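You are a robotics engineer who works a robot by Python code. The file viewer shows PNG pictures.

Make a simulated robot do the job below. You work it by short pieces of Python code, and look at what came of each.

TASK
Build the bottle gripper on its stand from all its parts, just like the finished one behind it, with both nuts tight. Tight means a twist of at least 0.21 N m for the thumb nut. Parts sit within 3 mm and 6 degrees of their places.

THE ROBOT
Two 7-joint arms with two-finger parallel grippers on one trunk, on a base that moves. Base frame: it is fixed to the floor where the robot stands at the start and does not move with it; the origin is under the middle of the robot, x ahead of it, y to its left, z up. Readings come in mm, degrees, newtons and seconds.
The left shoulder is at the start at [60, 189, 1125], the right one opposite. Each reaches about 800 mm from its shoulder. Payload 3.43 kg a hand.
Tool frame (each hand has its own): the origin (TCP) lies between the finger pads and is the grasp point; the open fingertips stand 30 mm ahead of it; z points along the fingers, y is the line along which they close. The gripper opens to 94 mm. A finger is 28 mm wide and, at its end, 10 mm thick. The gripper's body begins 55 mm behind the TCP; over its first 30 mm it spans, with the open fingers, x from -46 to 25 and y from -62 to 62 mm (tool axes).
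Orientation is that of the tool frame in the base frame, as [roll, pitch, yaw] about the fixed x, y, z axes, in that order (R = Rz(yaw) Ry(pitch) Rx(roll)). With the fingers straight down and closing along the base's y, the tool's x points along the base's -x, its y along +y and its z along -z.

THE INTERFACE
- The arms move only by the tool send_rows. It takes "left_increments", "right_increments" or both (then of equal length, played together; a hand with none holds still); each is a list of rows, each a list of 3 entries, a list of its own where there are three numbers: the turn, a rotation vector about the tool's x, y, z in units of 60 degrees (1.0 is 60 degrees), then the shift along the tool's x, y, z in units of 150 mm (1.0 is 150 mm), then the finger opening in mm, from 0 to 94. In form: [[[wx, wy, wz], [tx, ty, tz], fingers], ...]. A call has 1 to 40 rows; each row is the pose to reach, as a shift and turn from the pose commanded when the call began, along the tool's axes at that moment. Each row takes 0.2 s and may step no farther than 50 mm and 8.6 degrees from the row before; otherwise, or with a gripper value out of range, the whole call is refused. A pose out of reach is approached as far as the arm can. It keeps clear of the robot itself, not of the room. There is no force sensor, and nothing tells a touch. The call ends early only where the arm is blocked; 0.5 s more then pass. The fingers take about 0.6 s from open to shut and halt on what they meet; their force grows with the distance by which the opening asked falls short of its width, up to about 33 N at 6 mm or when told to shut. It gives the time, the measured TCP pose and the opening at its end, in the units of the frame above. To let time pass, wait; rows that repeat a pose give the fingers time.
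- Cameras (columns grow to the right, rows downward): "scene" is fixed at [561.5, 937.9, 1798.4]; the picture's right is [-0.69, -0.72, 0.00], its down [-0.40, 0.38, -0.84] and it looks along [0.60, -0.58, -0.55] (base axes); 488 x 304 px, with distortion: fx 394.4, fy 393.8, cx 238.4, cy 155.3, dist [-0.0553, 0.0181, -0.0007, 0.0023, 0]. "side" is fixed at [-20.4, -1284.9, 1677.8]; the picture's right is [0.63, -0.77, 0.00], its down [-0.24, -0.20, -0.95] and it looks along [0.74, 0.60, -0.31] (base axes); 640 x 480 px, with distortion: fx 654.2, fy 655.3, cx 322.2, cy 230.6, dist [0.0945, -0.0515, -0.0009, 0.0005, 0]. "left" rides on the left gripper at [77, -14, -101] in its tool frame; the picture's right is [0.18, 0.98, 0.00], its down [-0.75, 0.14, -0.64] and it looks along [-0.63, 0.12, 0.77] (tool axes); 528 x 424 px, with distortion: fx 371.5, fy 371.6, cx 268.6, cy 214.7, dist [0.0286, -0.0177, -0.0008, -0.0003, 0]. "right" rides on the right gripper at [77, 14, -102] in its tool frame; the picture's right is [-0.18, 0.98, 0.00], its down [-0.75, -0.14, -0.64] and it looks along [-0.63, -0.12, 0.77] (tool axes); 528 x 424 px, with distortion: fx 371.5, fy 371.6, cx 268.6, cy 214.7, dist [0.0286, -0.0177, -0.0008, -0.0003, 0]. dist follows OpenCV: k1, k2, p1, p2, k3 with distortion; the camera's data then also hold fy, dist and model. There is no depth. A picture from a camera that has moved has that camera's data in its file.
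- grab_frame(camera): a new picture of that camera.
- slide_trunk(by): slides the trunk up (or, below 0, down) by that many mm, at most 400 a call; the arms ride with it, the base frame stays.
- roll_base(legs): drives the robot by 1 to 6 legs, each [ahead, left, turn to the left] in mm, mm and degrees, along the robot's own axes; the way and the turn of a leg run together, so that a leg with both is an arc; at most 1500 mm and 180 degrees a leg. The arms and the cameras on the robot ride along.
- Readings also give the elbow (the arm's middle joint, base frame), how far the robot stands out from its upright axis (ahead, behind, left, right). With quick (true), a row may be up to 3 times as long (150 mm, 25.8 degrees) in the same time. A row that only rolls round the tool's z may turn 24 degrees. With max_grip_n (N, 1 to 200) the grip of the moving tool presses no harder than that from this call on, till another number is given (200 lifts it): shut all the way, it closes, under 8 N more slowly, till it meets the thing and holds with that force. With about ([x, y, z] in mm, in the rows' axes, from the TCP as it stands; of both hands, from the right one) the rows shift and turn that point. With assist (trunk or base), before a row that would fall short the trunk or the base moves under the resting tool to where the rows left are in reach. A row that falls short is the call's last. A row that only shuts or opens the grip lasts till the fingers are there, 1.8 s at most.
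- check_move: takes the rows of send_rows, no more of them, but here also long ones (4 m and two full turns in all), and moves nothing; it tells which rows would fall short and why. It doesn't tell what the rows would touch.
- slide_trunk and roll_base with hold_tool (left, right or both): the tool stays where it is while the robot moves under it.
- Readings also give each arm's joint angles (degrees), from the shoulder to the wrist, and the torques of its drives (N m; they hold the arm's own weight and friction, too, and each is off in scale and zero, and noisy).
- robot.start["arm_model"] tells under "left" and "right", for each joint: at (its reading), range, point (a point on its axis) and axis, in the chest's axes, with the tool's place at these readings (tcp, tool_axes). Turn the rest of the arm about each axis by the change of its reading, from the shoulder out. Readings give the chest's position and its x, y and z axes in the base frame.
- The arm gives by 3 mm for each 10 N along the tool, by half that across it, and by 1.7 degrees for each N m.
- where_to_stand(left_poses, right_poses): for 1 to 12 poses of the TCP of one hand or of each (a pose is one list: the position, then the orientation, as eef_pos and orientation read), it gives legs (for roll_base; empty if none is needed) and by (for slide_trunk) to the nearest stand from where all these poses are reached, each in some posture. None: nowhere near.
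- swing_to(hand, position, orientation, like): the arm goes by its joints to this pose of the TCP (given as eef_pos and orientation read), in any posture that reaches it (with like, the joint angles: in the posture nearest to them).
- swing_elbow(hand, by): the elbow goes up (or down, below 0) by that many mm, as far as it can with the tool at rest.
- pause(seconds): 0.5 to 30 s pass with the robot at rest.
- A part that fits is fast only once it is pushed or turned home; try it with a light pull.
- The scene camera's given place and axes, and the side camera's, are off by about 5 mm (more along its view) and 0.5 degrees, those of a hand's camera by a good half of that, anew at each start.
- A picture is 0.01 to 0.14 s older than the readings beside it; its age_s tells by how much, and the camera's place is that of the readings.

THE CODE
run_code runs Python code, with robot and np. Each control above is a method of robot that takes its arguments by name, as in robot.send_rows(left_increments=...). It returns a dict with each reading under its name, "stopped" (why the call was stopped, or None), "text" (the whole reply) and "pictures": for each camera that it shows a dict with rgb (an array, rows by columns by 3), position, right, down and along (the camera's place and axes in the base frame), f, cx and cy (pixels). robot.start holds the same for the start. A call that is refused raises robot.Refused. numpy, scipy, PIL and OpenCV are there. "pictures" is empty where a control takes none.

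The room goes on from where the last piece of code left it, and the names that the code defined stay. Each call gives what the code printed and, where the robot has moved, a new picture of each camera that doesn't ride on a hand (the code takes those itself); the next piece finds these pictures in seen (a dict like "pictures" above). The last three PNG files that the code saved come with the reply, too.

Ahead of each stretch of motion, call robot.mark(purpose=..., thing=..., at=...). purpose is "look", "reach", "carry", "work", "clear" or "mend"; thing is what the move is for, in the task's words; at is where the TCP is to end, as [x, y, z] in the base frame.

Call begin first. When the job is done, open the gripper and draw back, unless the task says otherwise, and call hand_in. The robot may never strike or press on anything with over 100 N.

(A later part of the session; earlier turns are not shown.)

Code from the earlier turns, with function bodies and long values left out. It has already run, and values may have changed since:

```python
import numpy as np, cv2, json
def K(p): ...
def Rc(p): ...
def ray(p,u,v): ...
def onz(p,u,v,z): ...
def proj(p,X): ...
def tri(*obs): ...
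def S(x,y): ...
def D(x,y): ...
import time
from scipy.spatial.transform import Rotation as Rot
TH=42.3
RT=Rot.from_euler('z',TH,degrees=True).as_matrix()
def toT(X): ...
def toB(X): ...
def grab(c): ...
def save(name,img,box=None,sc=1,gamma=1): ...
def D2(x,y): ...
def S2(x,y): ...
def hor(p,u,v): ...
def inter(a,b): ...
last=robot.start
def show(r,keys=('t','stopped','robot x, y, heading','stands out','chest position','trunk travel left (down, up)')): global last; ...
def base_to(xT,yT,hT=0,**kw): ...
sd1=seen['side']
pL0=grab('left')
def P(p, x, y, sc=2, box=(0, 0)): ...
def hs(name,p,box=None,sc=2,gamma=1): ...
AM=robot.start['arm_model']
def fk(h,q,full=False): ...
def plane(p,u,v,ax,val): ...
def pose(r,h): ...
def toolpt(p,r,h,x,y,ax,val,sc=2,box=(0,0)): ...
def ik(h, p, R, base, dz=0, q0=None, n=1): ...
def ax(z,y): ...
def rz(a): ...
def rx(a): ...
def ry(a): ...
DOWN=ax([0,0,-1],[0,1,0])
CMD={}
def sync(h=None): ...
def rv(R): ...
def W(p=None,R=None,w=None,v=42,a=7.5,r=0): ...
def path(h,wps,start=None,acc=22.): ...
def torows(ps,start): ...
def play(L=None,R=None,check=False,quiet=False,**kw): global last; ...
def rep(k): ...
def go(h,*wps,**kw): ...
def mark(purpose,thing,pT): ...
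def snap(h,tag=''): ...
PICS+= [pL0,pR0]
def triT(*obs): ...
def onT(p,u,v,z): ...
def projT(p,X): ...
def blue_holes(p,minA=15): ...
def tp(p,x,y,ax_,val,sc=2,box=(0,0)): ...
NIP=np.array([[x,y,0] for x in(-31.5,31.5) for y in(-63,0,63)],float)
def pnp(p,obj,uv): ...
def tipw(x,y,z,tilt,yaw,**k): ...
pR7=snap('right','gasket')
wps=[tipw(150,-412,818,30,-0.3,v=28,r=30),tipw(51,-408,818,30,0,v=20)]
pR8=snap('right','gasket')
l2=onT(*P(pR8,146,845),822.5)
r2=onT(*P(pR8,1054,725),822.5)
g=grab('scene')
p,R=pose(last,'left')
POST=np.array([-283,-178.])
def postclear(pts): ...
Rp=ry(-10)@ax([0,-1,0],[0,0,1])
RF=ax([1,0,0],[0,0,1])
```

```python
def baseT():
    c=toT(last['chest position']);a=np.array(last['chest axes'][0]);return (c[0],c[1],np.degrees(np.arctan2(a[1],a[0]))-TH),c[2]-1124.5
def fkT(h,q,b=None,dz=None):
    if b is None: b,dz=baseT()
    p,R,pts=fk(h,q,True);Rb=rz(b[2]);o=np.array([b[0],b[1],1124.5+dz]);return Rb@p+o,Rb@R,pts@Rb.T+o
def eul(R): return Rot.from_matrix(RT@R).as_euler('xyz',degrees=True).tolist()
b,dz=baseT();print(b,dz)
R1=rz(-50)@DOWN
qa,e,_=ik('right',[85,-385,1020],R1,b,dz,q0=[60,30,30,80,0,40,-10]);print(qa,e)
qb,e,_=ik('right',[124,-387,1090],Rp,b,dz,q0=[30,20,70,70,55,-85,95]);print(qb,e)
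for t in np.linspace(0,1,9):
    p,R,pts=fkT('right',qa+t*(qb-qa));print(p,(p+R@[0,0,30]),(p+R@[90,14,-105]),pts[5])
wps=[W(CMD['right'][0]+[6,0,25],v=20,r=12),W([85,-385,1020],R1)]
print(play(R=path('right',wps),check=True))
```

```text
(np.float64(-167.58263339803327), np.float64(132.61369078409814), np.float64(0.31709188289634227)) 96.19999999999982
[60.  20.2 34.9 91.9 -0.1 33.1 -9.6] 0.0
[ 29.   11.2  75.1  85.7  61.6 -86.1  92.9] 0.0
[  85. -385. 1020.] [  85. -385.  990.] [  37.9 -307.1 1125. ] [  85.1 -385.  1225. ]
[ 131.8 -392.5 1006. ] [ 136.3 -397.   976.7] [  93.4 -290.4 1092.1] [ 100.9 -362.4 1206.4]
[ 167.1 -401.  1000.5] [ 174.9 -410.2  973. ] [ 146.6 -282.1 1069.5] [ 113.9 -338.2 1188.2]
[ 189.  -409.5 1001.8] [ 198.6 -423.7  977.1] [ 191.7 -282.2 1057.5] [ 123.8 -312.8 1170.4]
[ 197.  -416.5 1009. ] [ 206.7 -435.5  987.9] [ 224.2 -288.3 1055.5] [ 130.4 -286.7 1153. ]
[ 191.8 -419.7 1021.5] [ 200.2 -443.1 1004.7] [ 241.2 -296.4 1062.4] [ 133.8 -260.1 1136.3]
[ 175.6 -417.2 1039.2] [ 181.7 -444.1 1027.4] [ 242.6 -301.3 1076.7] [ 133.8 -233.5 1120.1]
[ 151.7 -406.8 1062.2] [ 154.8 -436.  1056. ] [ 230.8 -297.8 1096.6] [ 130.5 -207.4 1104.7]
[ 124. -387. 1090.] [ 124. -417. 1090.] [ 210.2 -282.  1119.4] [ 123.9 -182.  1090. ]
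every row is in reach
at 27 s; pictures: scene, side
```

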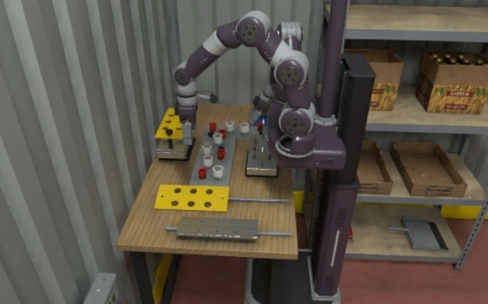

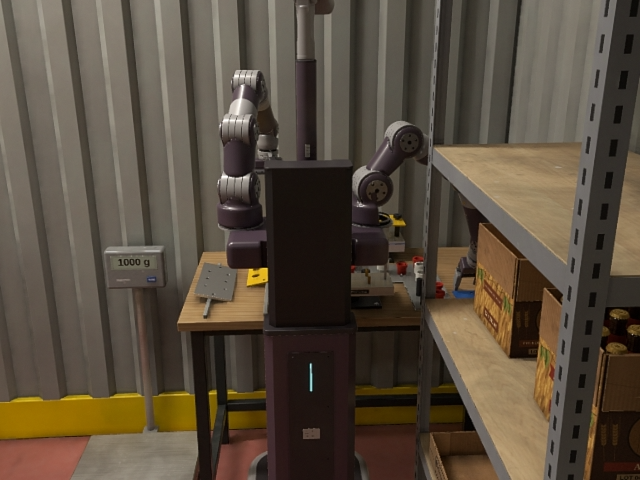

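```python
mark('clear','blue gasket',[85,-385,1020])
wps=[W(CMD['right'][0]+[6,0,25],v=20,r=12),W([85,-385,1020],R1,36)]
go('right',*wps)
mark('reach','blue gasket',[-188,-351,822])
def swing(h,p,R,like=None):
    global last
    r=robot.swing_to(hand=h,position=[float(x) for x in toB(p)],orientation=eul(R),**({} if like is None else dict(like=[float(x) for x in like])));last=r
    CMD[h]=(np.array(p,float),R,CMD[h][2]);print(r['stopped']);rep(h);return r
r=swing('right',[124,-387,1090],Rp,qb)
print(r['stands out'])
```

```text
right t 30.1 at [  83.  -385.3 1021.7] err [-2.  -0.3  1.7] rot err [-0.08, -0.06, -0.2] w 36.6 q [60.3, 29.6, 15.7, 105.5, 0.0, 29.1, -9.8] tq [-0.01, -12.49, -7.75, -2.62, 0.03, -0.08, -0.02] chest z 1221.1
None
right t 32.6 at [ 125.  -387.3 1090.3] err [ 1.  -0.3  0.3] rot err [0.2, 0.1, -0.07] w 36.6 q [28.9, 11.5, 71.6, 89.5, 61.7, -86.3, 93.4] tq [-0.84, -9.76, -7.85, -1.87, -0.11, -1.32, -0.01] chest z 1216.3
[472.0, 262.0, 265.0, 552.0]
at 33 s; pictures: scene, side
```

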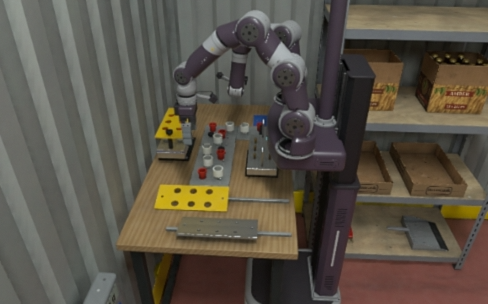

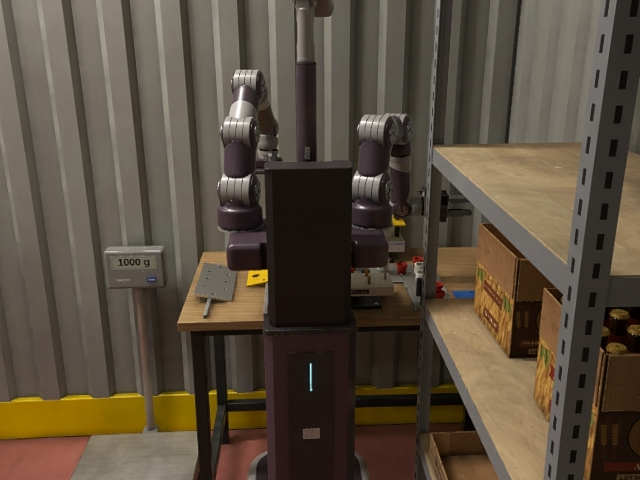

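```python
def rebase():
    sync()
r=base_to(-476,225);sync()
save('a.png',grab('scene')['rgb'],(230,20,400,200),6,0.7)
save('b.png',grab('side')['rgb'],(300,80,500,340),4,0.7)
pR9=snap('right','gap');hs('c.png',pR9,None,2,0.7)
print(postclear(fkT('right',last['right_joint angles'])[2]))
```

```text
t 34.6; stopped None; robot x, y, heading [1022.4, -280.9, 42.6]; stands out [467.0, 249.0, 266.0, 550.0]; chest position [1019.0, -283.7, 1214.6]; trunk travel left (down, up) [-787.0, 203.0]; 
left T [ -59.8  341.9 1127.7] [-179.9, 0.1, -137.3] w 94.3 q [-11.6, 13.7, 16.3, 102.6, 0.0, 47.4, 11.6]
right T [-189.5 -294.7 1093.2] [90.1, -10.1, 42.3] w 36.6 q [28.9, 11.3, 71.6, 89.6, 61.7, -86.3, 93.3]
base T [-478.6  223.4    0. ]
121.0
at 35 s; pictures: scene, side, a.png, b.png, c.png
```

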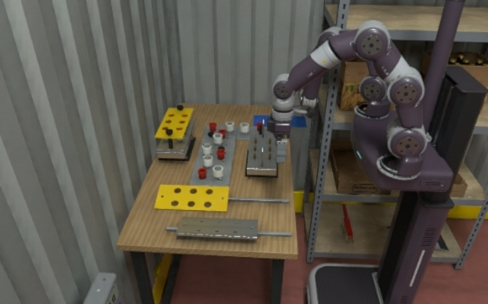

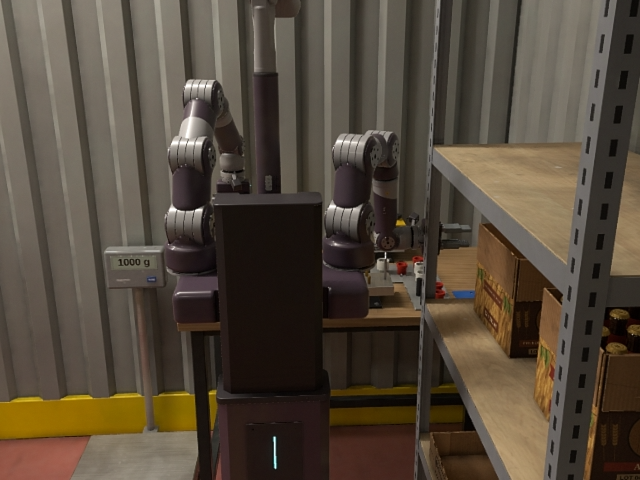

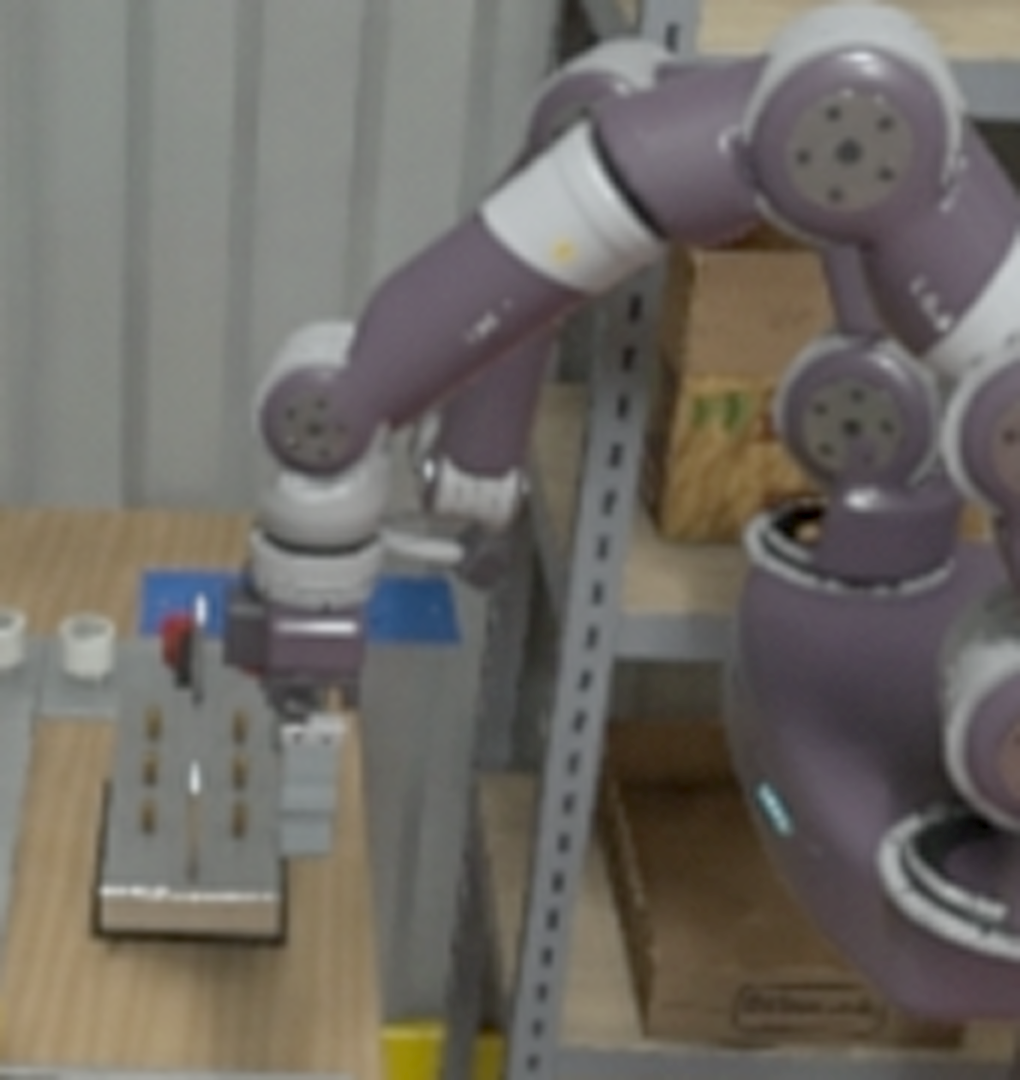

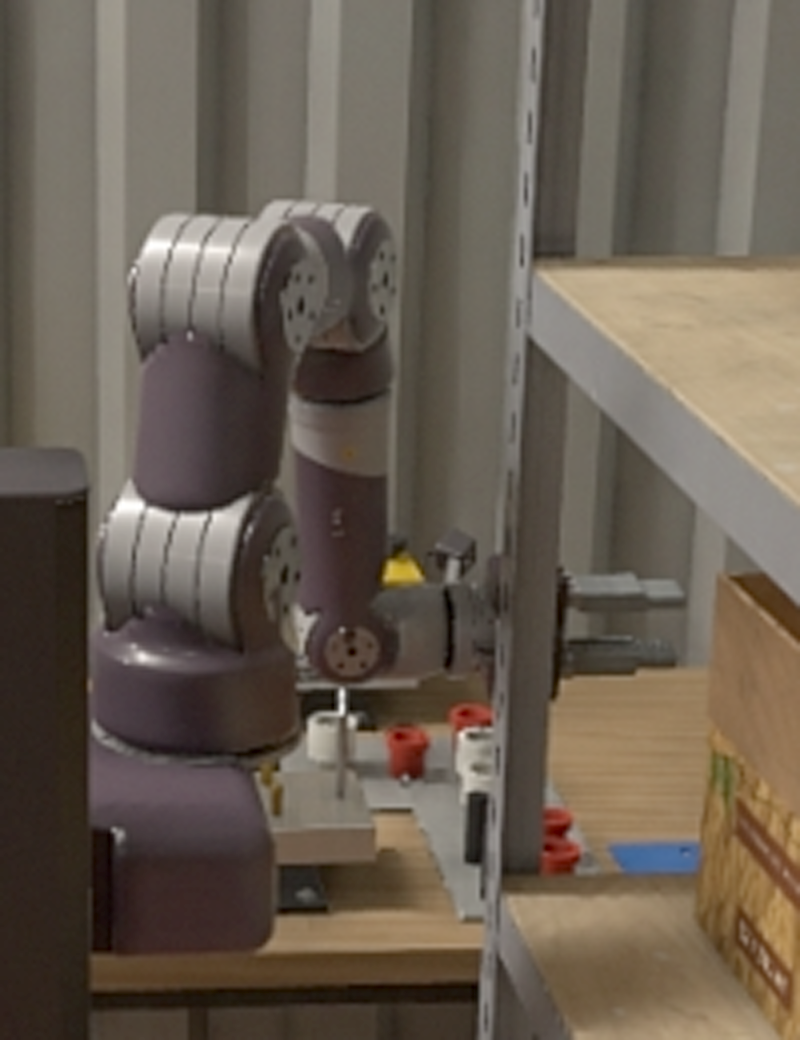

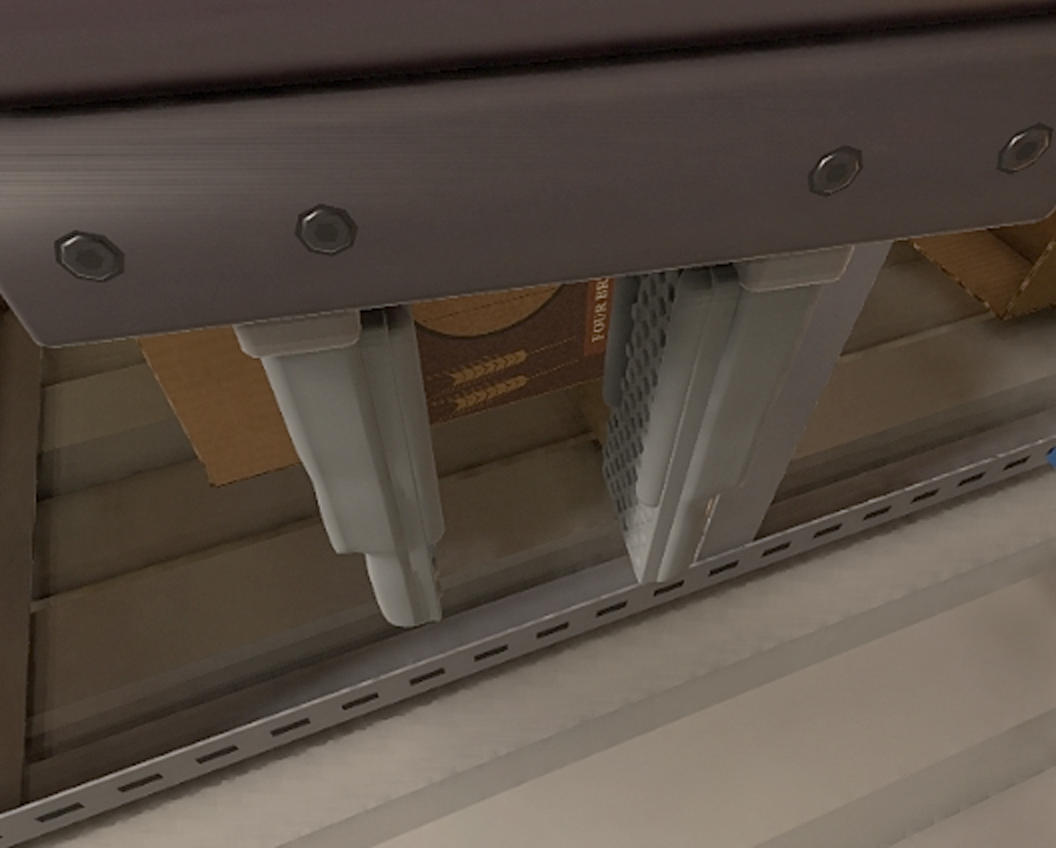

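```python
wps=[W([-188,-297,880],Rp,r=20),W([-188,-300,822],v=20)]
print(play(R=path('right',wps),check=True))
go('right',*wps)
pR10=snap('right','gap');hs('c.png',pR10,None,2,0.7)
save('a.png',grab('scene')['rgb'],(230,60,400,200),6,0.7)
save('b.png',grab('side')['rgb'],(300,130,500,380),4,0.7)
```

```text
every row is in reach
right t 37.0 at [-188.3 -300.7  818.5] err [-0.3 -0.7 -3.5] rot err [0.0, 0.1, -0.1] w 36.6 q [30.0, 81.9, 60.4, 37.2, 60.5, -89.7, 99.5] tq [-0.5, -12.66, -3.83, -1.04, -0.08, -1.14, 0.06] chest z 1215.0
at 37 s; pictures: scene, side, c.png, a.png, b.png
```

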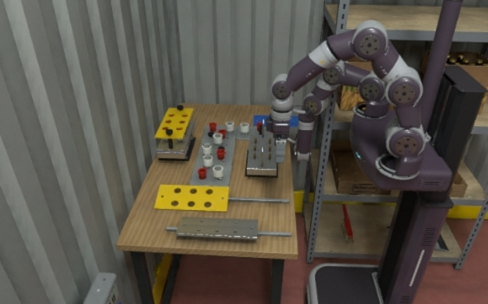

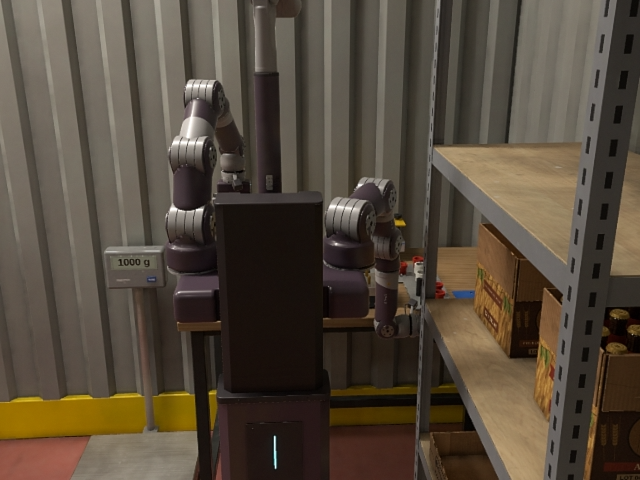

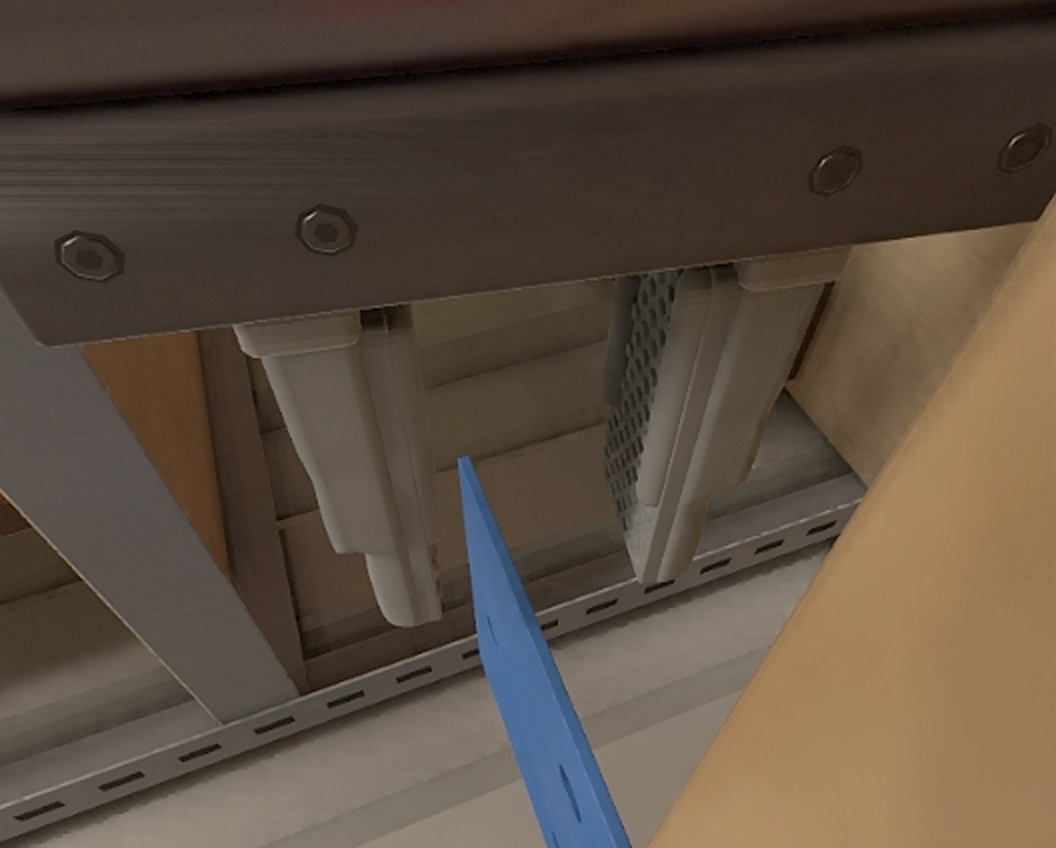

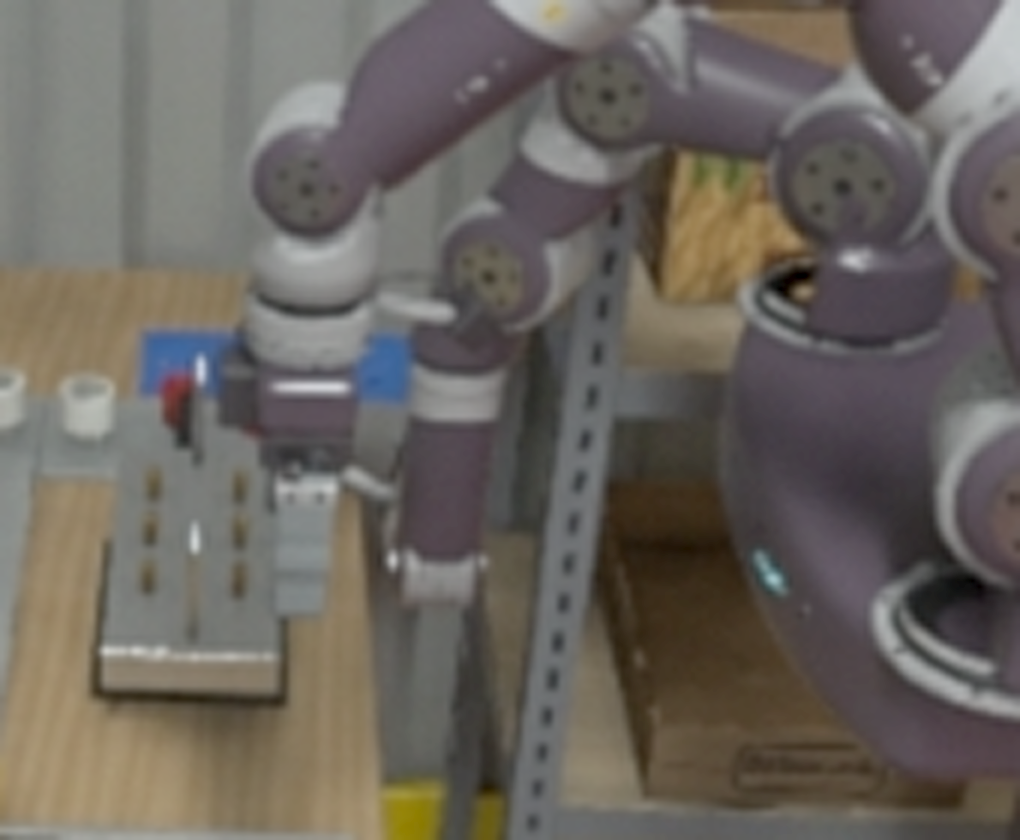

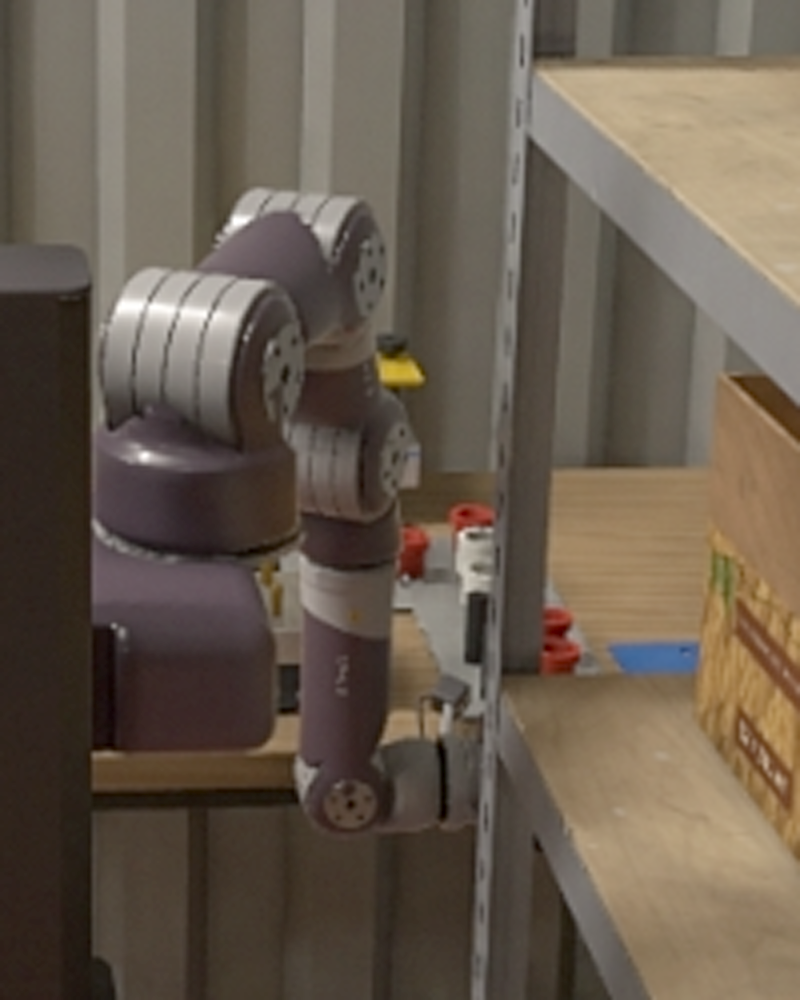

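```python
print(plane(*P(pR10,463,458),1,-350.5),plane(*P(pR10,605,847),1,-350.5),plane(*P(pR10,480,655),1,-470.5))
print(pR10['tcp'][1].T@(toT(pR10['position'])-pR10['tcp'][0]),toT(pR10['position']))
print(tp(pR10,463,458,2,50),tp(pR10,605,847,2,50))
```

```text
[-225.5 -350.5  819.5] [-134.1 -350.5  822. ] [-223.4 -470.5  820.4]
[  77.8   14.6 -102.2] [-114.1 -198.6  846.3]
[-36.5   7.4  50. ] [54.  -5.9 50. ]
at 37 s; pictures: none, as the robot has not moved
```

```python
def shiftbelief(h,d):
    c=CMD[h];CMD[h]=(c[0]+np.array(d,float),c[1],c[2])
shiftbelief('right',[-.3,-.5,-3.2])
ps=path('right',[W([-188,-351,822],w=24,v=14)])
p,R,_=ps[-1];ps+=[(p,R,12.),(p,R,0.)]
play(R=ps)
pR11=snap('right','pinch');hs('c.png',pR11,None,2,0.7)
save('a.png',grab('scene')['rgb'],(230,60,400,200),6,0.7)
save('b.png',grab('side')['rgb'],(300,130,500,380),4,0.7)
```

```text
right t 39.1 at [-186.1 -352.   822.8] err [ 1.9 -1.   0.8] rot err [0.39, 0.7, -0.03] w 7.0 q [38.5, 82.9, 56.5, 35.5, 52.1, -86.6, 95.4] tq [-0.31, -13.98, -4.91, -1.77, -0.16, -1.46, 0.09] chest z 1214.9
at 39 s; pictures: scene, side, c.png, a.png, b.png
```

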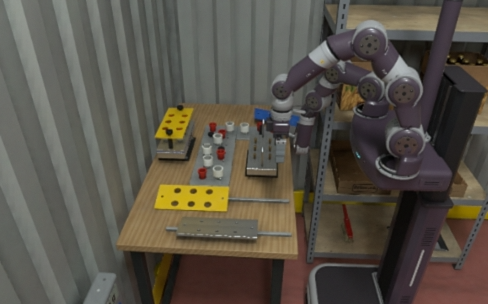

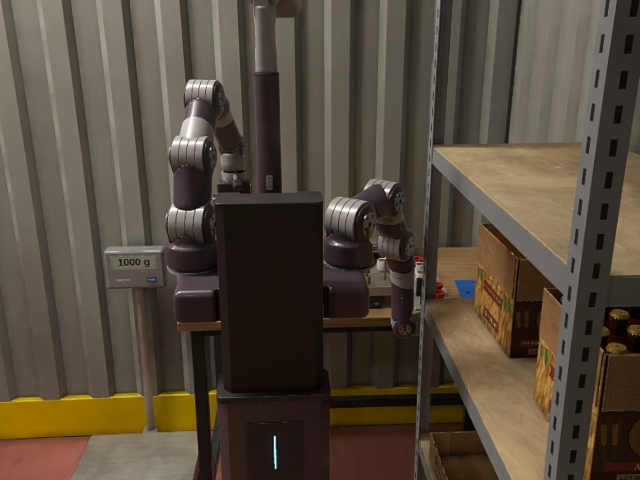

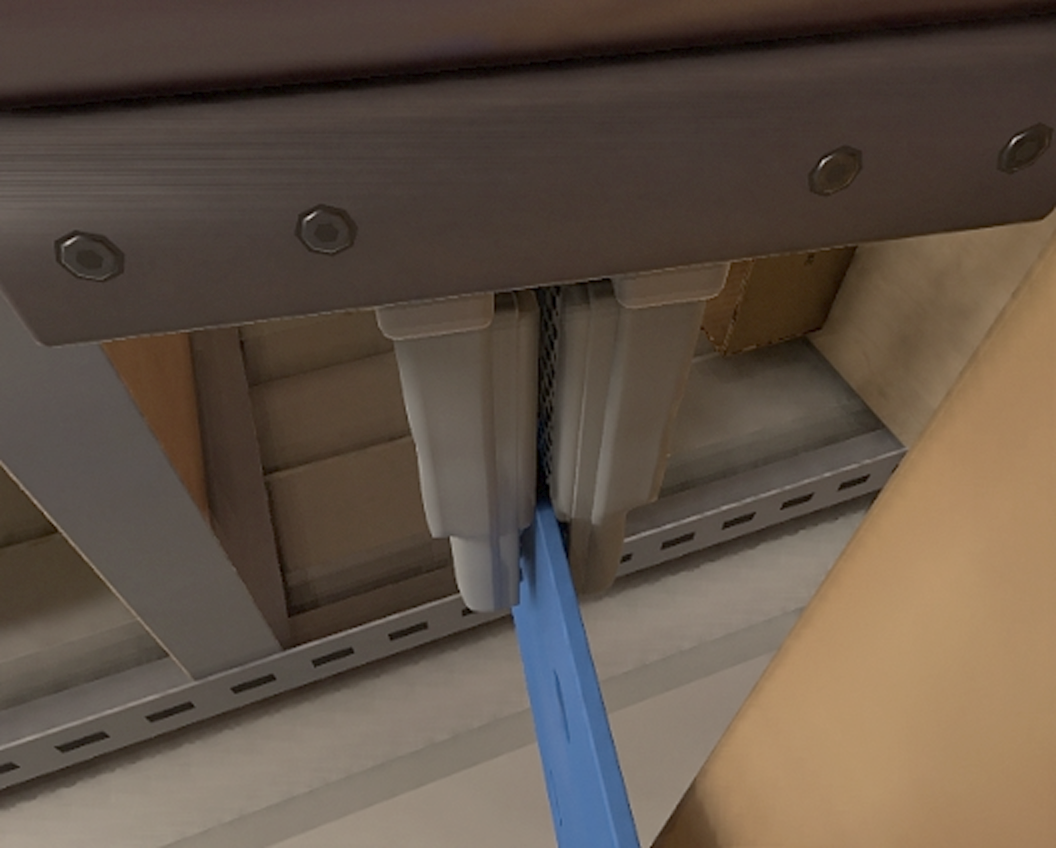

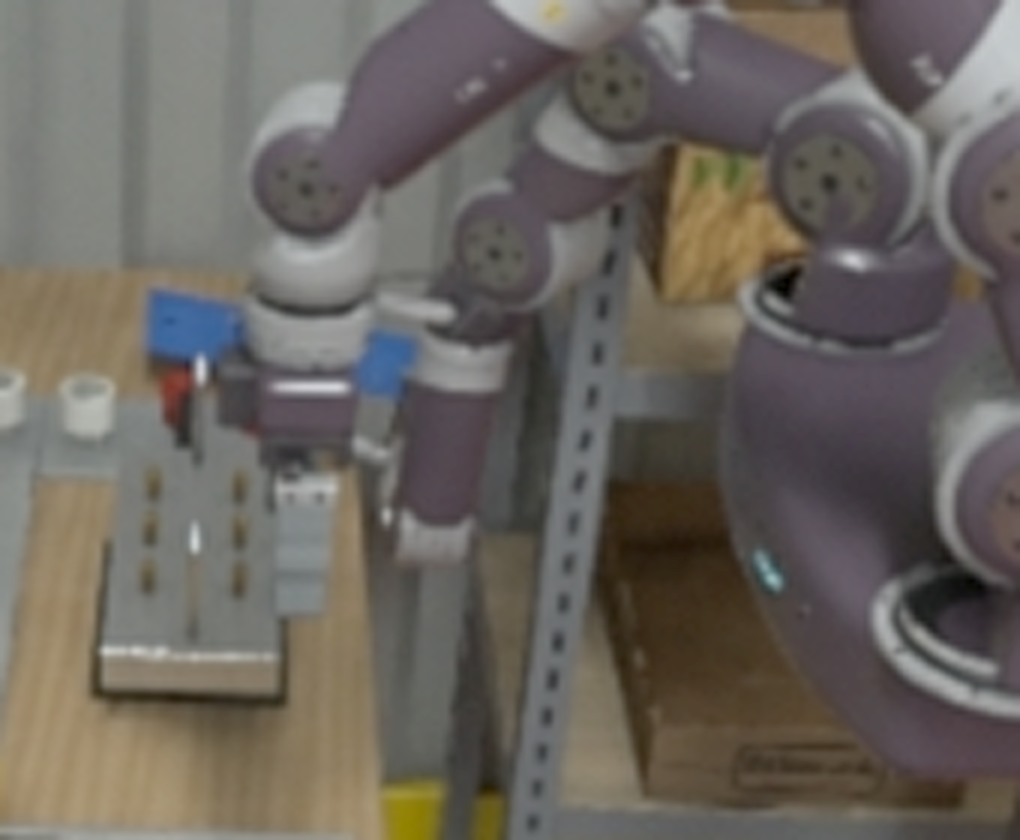

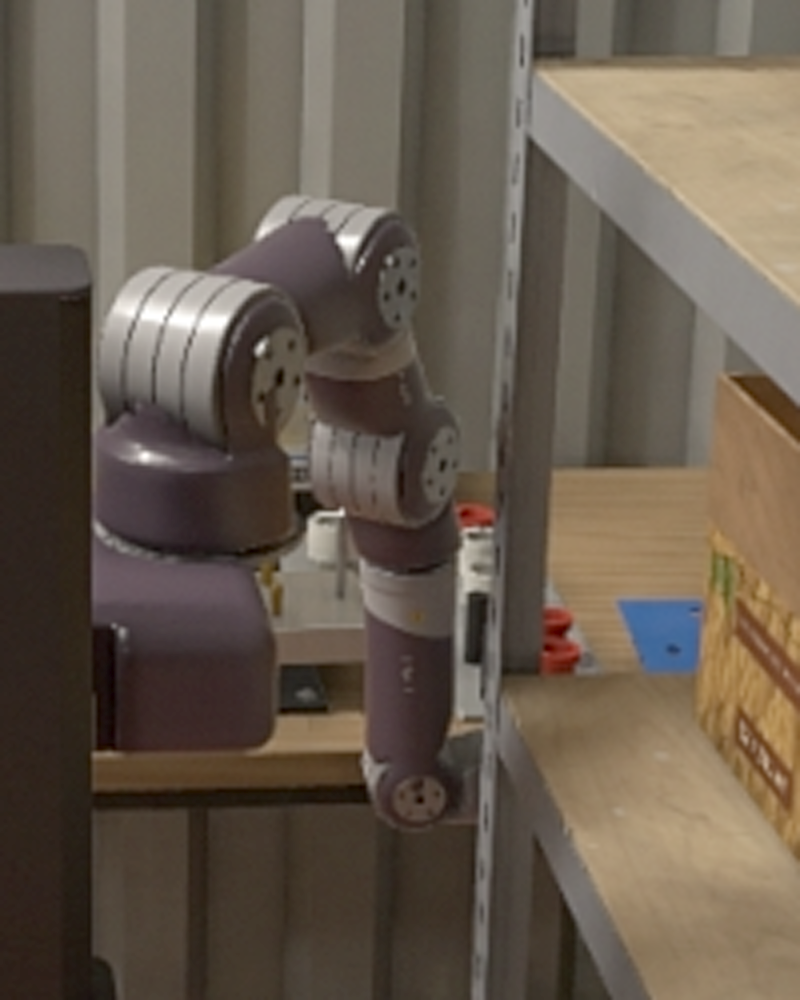

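```python
CAMN={}
for h in('left','right'):
    ps=[p for p in PICS if p['h']==h]
    Rn=Rot.from_matrix([p['tcp'][1].T@RT.T@Rc(p).T for p in ps]).mean().as_matrix()
    tn=np.mean([p['tcp'][1].T@(toT(p['position'])-p['tcp'][0]) for p in ps],0);print(h,tn,np.round(Rn.T,4).tolist(),len(ps))
    CAMN[h]=(tn,Rn)
Rn=CAMN['right'][1];M=np.diag([1,-1,1.])
CAMN['right']=(np.array([77.4,14.1,-101.6]),Rn);CAMN['left']=(np.array([77.4,-14.1,-101.6]),M@Rn@np.diag([-1,1,1.]))
print(np.round(CAMN['left'][1].T,4).tolist())
KH=K(pL0);DH=np.array(pL0['dist'],float)
def vproj(h,p,R,X):
    t,Rn=CAMN[h];Y=(np.atleast_2d(X)-(p+R@t))@(R@Rn)
    return cv2.projectPoints(Y,np.zeros(3),np.zeros(3),KH,DH)[0][:,0],Y
def mkmask(polys):
    m=np.zeros((848,1056),np.uint8)
    for q in polys: cv2.fillPoly(m,[np.array(q,np.int32)],1)
    return m[::-2,::-2].copy()
OCC={'left':mkmask([[(0,0),(1056,0),(1056,385),(935,565),(890,570),(835,637),(780,632),(775,500),(850,310),(295,245),(342,440),(296,548),(255,540),(175,450),(40,250),(0,180)]]),
     'right':mkmask([[(0,0),(1056,0),(1056,235),(915,465),(870,480),(825,555),(780,560),(730,452),(785,255),(220,330),(288,512),(286,652),(225,657),(135,588),(0,420)]])}
DT={h:cv2.distanceTransform(np.pad(1-OCC[h],1),cv2.DIST_L2,3)[1:-1,1:-1] for h in OCC}
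def margin(h,p,R,X):
    uv,Y=vproj(h,p,R,X);out=[]
    for (u,v),y in zip(uv,Y):
        out.append(DT[h][int(v),int(u)] if y[2]>0 and 0<=u<527 and 0<=v<423 and abs(y[0]/y[2])<.8 and abs(y[1]/y[2])<.7 else -1)
    return np.array(out)
HOL=np.r_[NIP,[[0,-118,0],[0,118,0]]]
def search_view(h,b,dz,zs=(985,912),N=60000,zmin=1085,seed=0,c0=np.array([1,-4,0])):
    rs=np.random.RandomState(seed);rg=np.array(AM[h]['range']);q0=np.array(last[h+'_joint angles']);res=[]
    X=np.r_[HOL+[0,0,zs[0]],NIP+[0,0,zs[1]]]+c0;t,Rn=CAMN[h]
    for i in range(N):
        R=rz(rs.uniform(-180,180))@ry(-rs.uniform(0,80))@DOWN@rz(rs.uniform(-180,180))
        d=R@Rn@np.array([0,-.28,1.]);d/=np.linalg.norm(d)
        if d[2]>-np.cos(np.radians(32)): continue
        dist=rs.uniform(260,380);cam=c0+[0,0,zs[0]]-d*dist+rs.uniform(-40,40,3)*[1,1,0];p=cam-R@t
        if (p+R@[0,0,30])[2]-abs(R[2,1])*57<zmin: continue
        m=margin(h,p,R,X)
        if m[6:8].min()<14 or (m[:6]>10).sum()<5 or (m[8:]>8).sum()<4: continue
        res.append((p,R,dist,np.degrees(np.arccos(-d[2])),m))
    out=[]
    for p,R,dist,inc,m in res[:400]:
        q,e,pts=ik(h,p,R,b,dz)
        if e<.2 and (np.minimum(q-rg[:,0],rg[:,1]-q)>5).all() and abs(q[5])>12: out.append((np.abs(q-q0).max()+dist*.5+inc*1.5,p,R,q,dist,inc,m))
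    out.sort(key=lambda x:x[0]);print(len(res),len(out));return out
b,dz=baseT();t0=time.time()
VS=search_view('left',b,dz,N=25000)
for v in VS[:8]: print(round(v[0]),v[1],v[2][:,2].round(2).tolist(),v[2][:,0].round(2).tolist(),v[3],round(v[4]),round(v[5]),v[6].astype(int))
print(time.time()-t0)
```

```text
left [  78.   -13.1 -102.3] [[0.1848, 0.9828, -0.0012], [-0.7545, 0.1411, -0.641], [-0.6297, 0.1193, 0.7676]] 2
right [  77.2   14.1 -101.5] [[-0.1845, 0.9828, 0.0], [-0.7534, -0.1414, -0.6422], [-0.6312, -0.1185, 0.7665]] 12
[[0.1845, 0.9828, -0.0], [-0.7534, 0.1414, -0.6422], [-0.6312, 0.1185, 0.7665]]
1900 44
228 [ -55.1   19.6 1152.3] [0.05, -0.31, -0.95] [-1.0, -0.02, -0.04] [-43.1  35.9   7.1  73.6  15.1  49.8  35.3] 304 29 [54 80 38 74 88  9 41 17 31 52 72 95 83 16]
236 [ -89.1   82.5 1159. ] [0.07, -0.49, -0.87] [-0.89, -0.42, 0.16] [-36.2  16.4  16.5  96.5  38.2  35.2  34.3] 315 27 [ 36  89  78  27  63  86  21  42  37  82  60  73 102  81]
261 [ -69.7   44.3 1161.7] [0.62, 0.07, -0.78] [0.57, 0.65, 0.51] [-60.1  28.7  10.8  87.1 -50.4  47.9 -45.3] 327 27 [ 64  94  42  42 101  59  25  26  73  66  23  81 106  73]
263 [ -37.6   72.1 1185.1] [0.0, -0.68, -0.74] [-0.56, -0.61, 0.56] [-28.1  24.9  12.7  87.8  55.2  46.7  47.1] 349 22 [ 62  86  39  80  89  63  22  22  86  68  28  99 110  67]
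274 [ -48.9   60.3 1125.8] [0.58, -0.2, -0.79] [0.72, -0.32, 0.61] [-51.3  26.6   9.7 101.4 114.6 -21.   86.4] 277 14 [ 24  41 105  47  65  84  47  22   2  56 102  72  92  90]
275 [ -64.2   47.9 1138.2] [0.4, -0.08, -0.91] [0.92, 0.04, 0.4] [ -52.    29.7    8.4   88.1  -25.2   37.8 -109. ] 279 10 [ 25  82  89  34  15  -1  62  25  42 103  85  45  31  15]
276 [ -37.7   -6.9 1140.3] [0.48, -0.12, -0.87] [0.87, 0.17, 0.46] [-54.5  39.2   5.5  76.  -29.6  40.  -98.1] 287 15 [ 79  67   0  81  54  23  20  30 106  59   0  86  66  42]
282 [-113.9   24.7 1117.2] [0.7, -0.18, -0.69] [0.65, -0.24, 0.72] [-65.5  20.7  24.5  97.3  95.4 -34.2 119.3] 280 23 [ 61 105  43  17  26  36  45  21  55 114  53  63  72  55]
72.19198846817017
at 39 s; pictures: none, as the robot has not moved
```

```python
pV,RV=VS[0][1],VS[0][2]
RV=ax([0.05,-0.31,-0.95],RV[:,1]);pV=np.array([-55,18,1152.])
RH=ax([0,-1,0],[0,0,1])
pr=path('right',[W([-188,-351,860],Rp,v=20,r=20),W([-190,-342,1005],RH,v=35)])
pl=path('left',[W(pV,RV)])
print(play(L=pl,R=pr,check=True))
mark('carry','blue gasket',[-58,-104,900])
play(L=pl,R=pr)
pS0=snap('left','stand');hs('a.png',pS0,None,2.5,0.8)
pR12=snap('right','pinch');hs('c.png',pR12,None,2,0.7)
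```

```text
every row is in reach
left t 42.2 at [ -52.8   17.5 1152.3] err [ 2.2 -0.5  0.3] rot err [0.02, 0.04, -0.06] w 94.3 q [-43.2, 35.3, 8.3, 72.3, 14.5, 50.3, 35.9] tq [-0.32, -13.22, -10.65, -3.26, 0.17, -0.39, -0.01] chest z 1215.0
right t 42.2 at [-185.7 -341.3 1006.3] err [4.3 0.7 1.3] rot err [0.0, 0.3, -0.1] w 6.9 q [36.8, 32.8, 72.2, 70.3, 53.8, -87.3, 85.9] tq [-0.48, -12.54, -7.57, -1.88, -0.15, -1.54, 0.19] chest z 1215.0
at 42 s; pictures: scene, side, a.png, c.png
```

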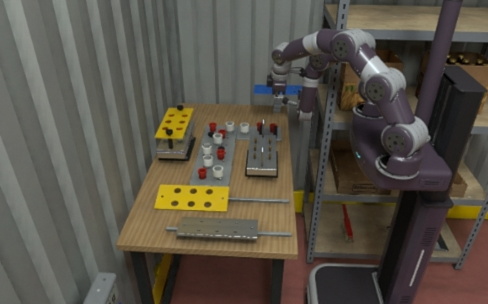

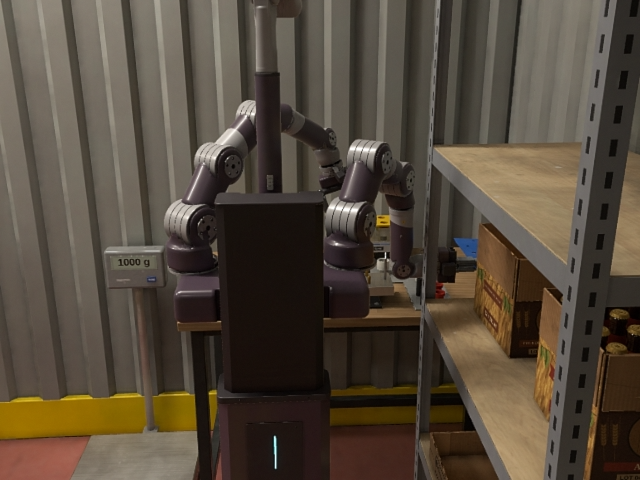

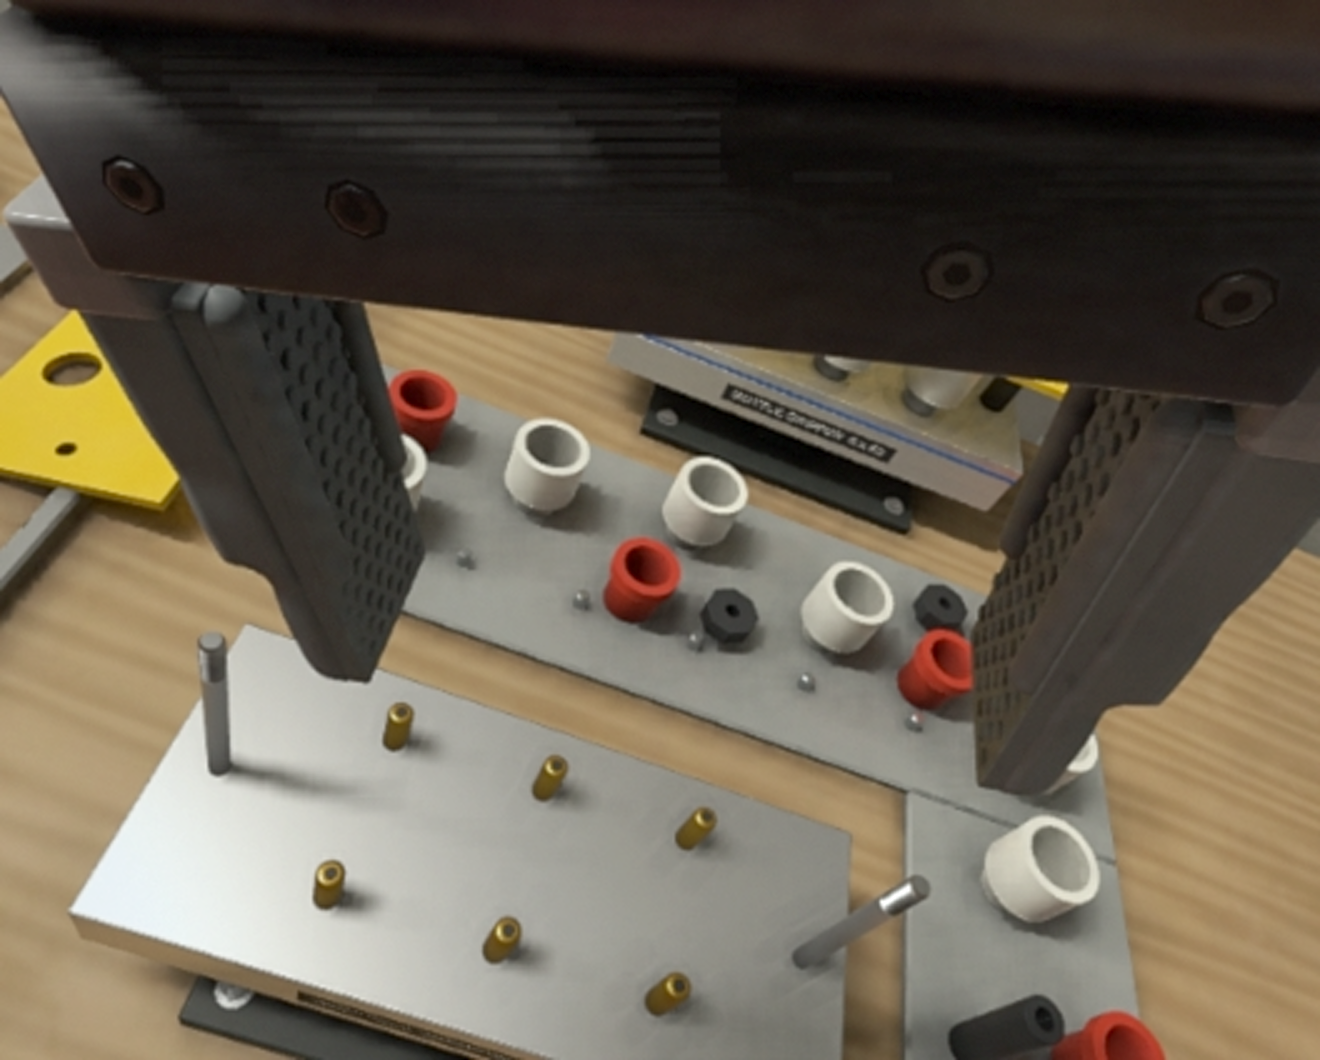

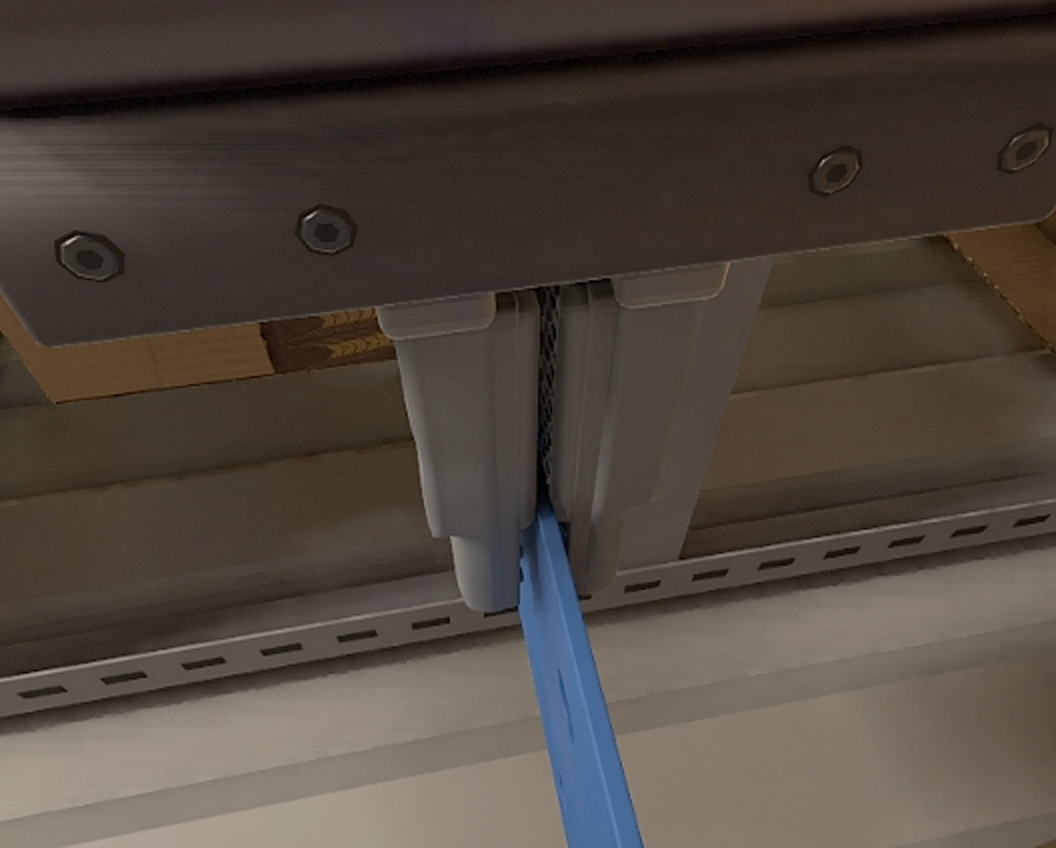

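```python
hs('c.png',pR12,(230,190,340,424),5,0.7)
save('a.png',grab('scene')['rgb'],(230,60,330,130),10,0.7)
save('b.png',grab('side')['rgb'],(400,210,500,300),10,0.7)
for x,y in[(540,510),(555,510),(622,847),(640,847),(566,847),(520,610)]: print(x,y,tp(pR12,x,y,2,0))
```

```text
540 510 [13.8 -1.4  0. ]
555 510 [14.3 -3.8  0. ]
622 847 [61.9 -1.4  0. ]
640 847 [62.3 -3.5  0. ]
566 847 [60.7  5.1  0. ]
520 610 [30.1  4.9  0. ]
at 42 s; pictures: c.png, a.png, b.png
```

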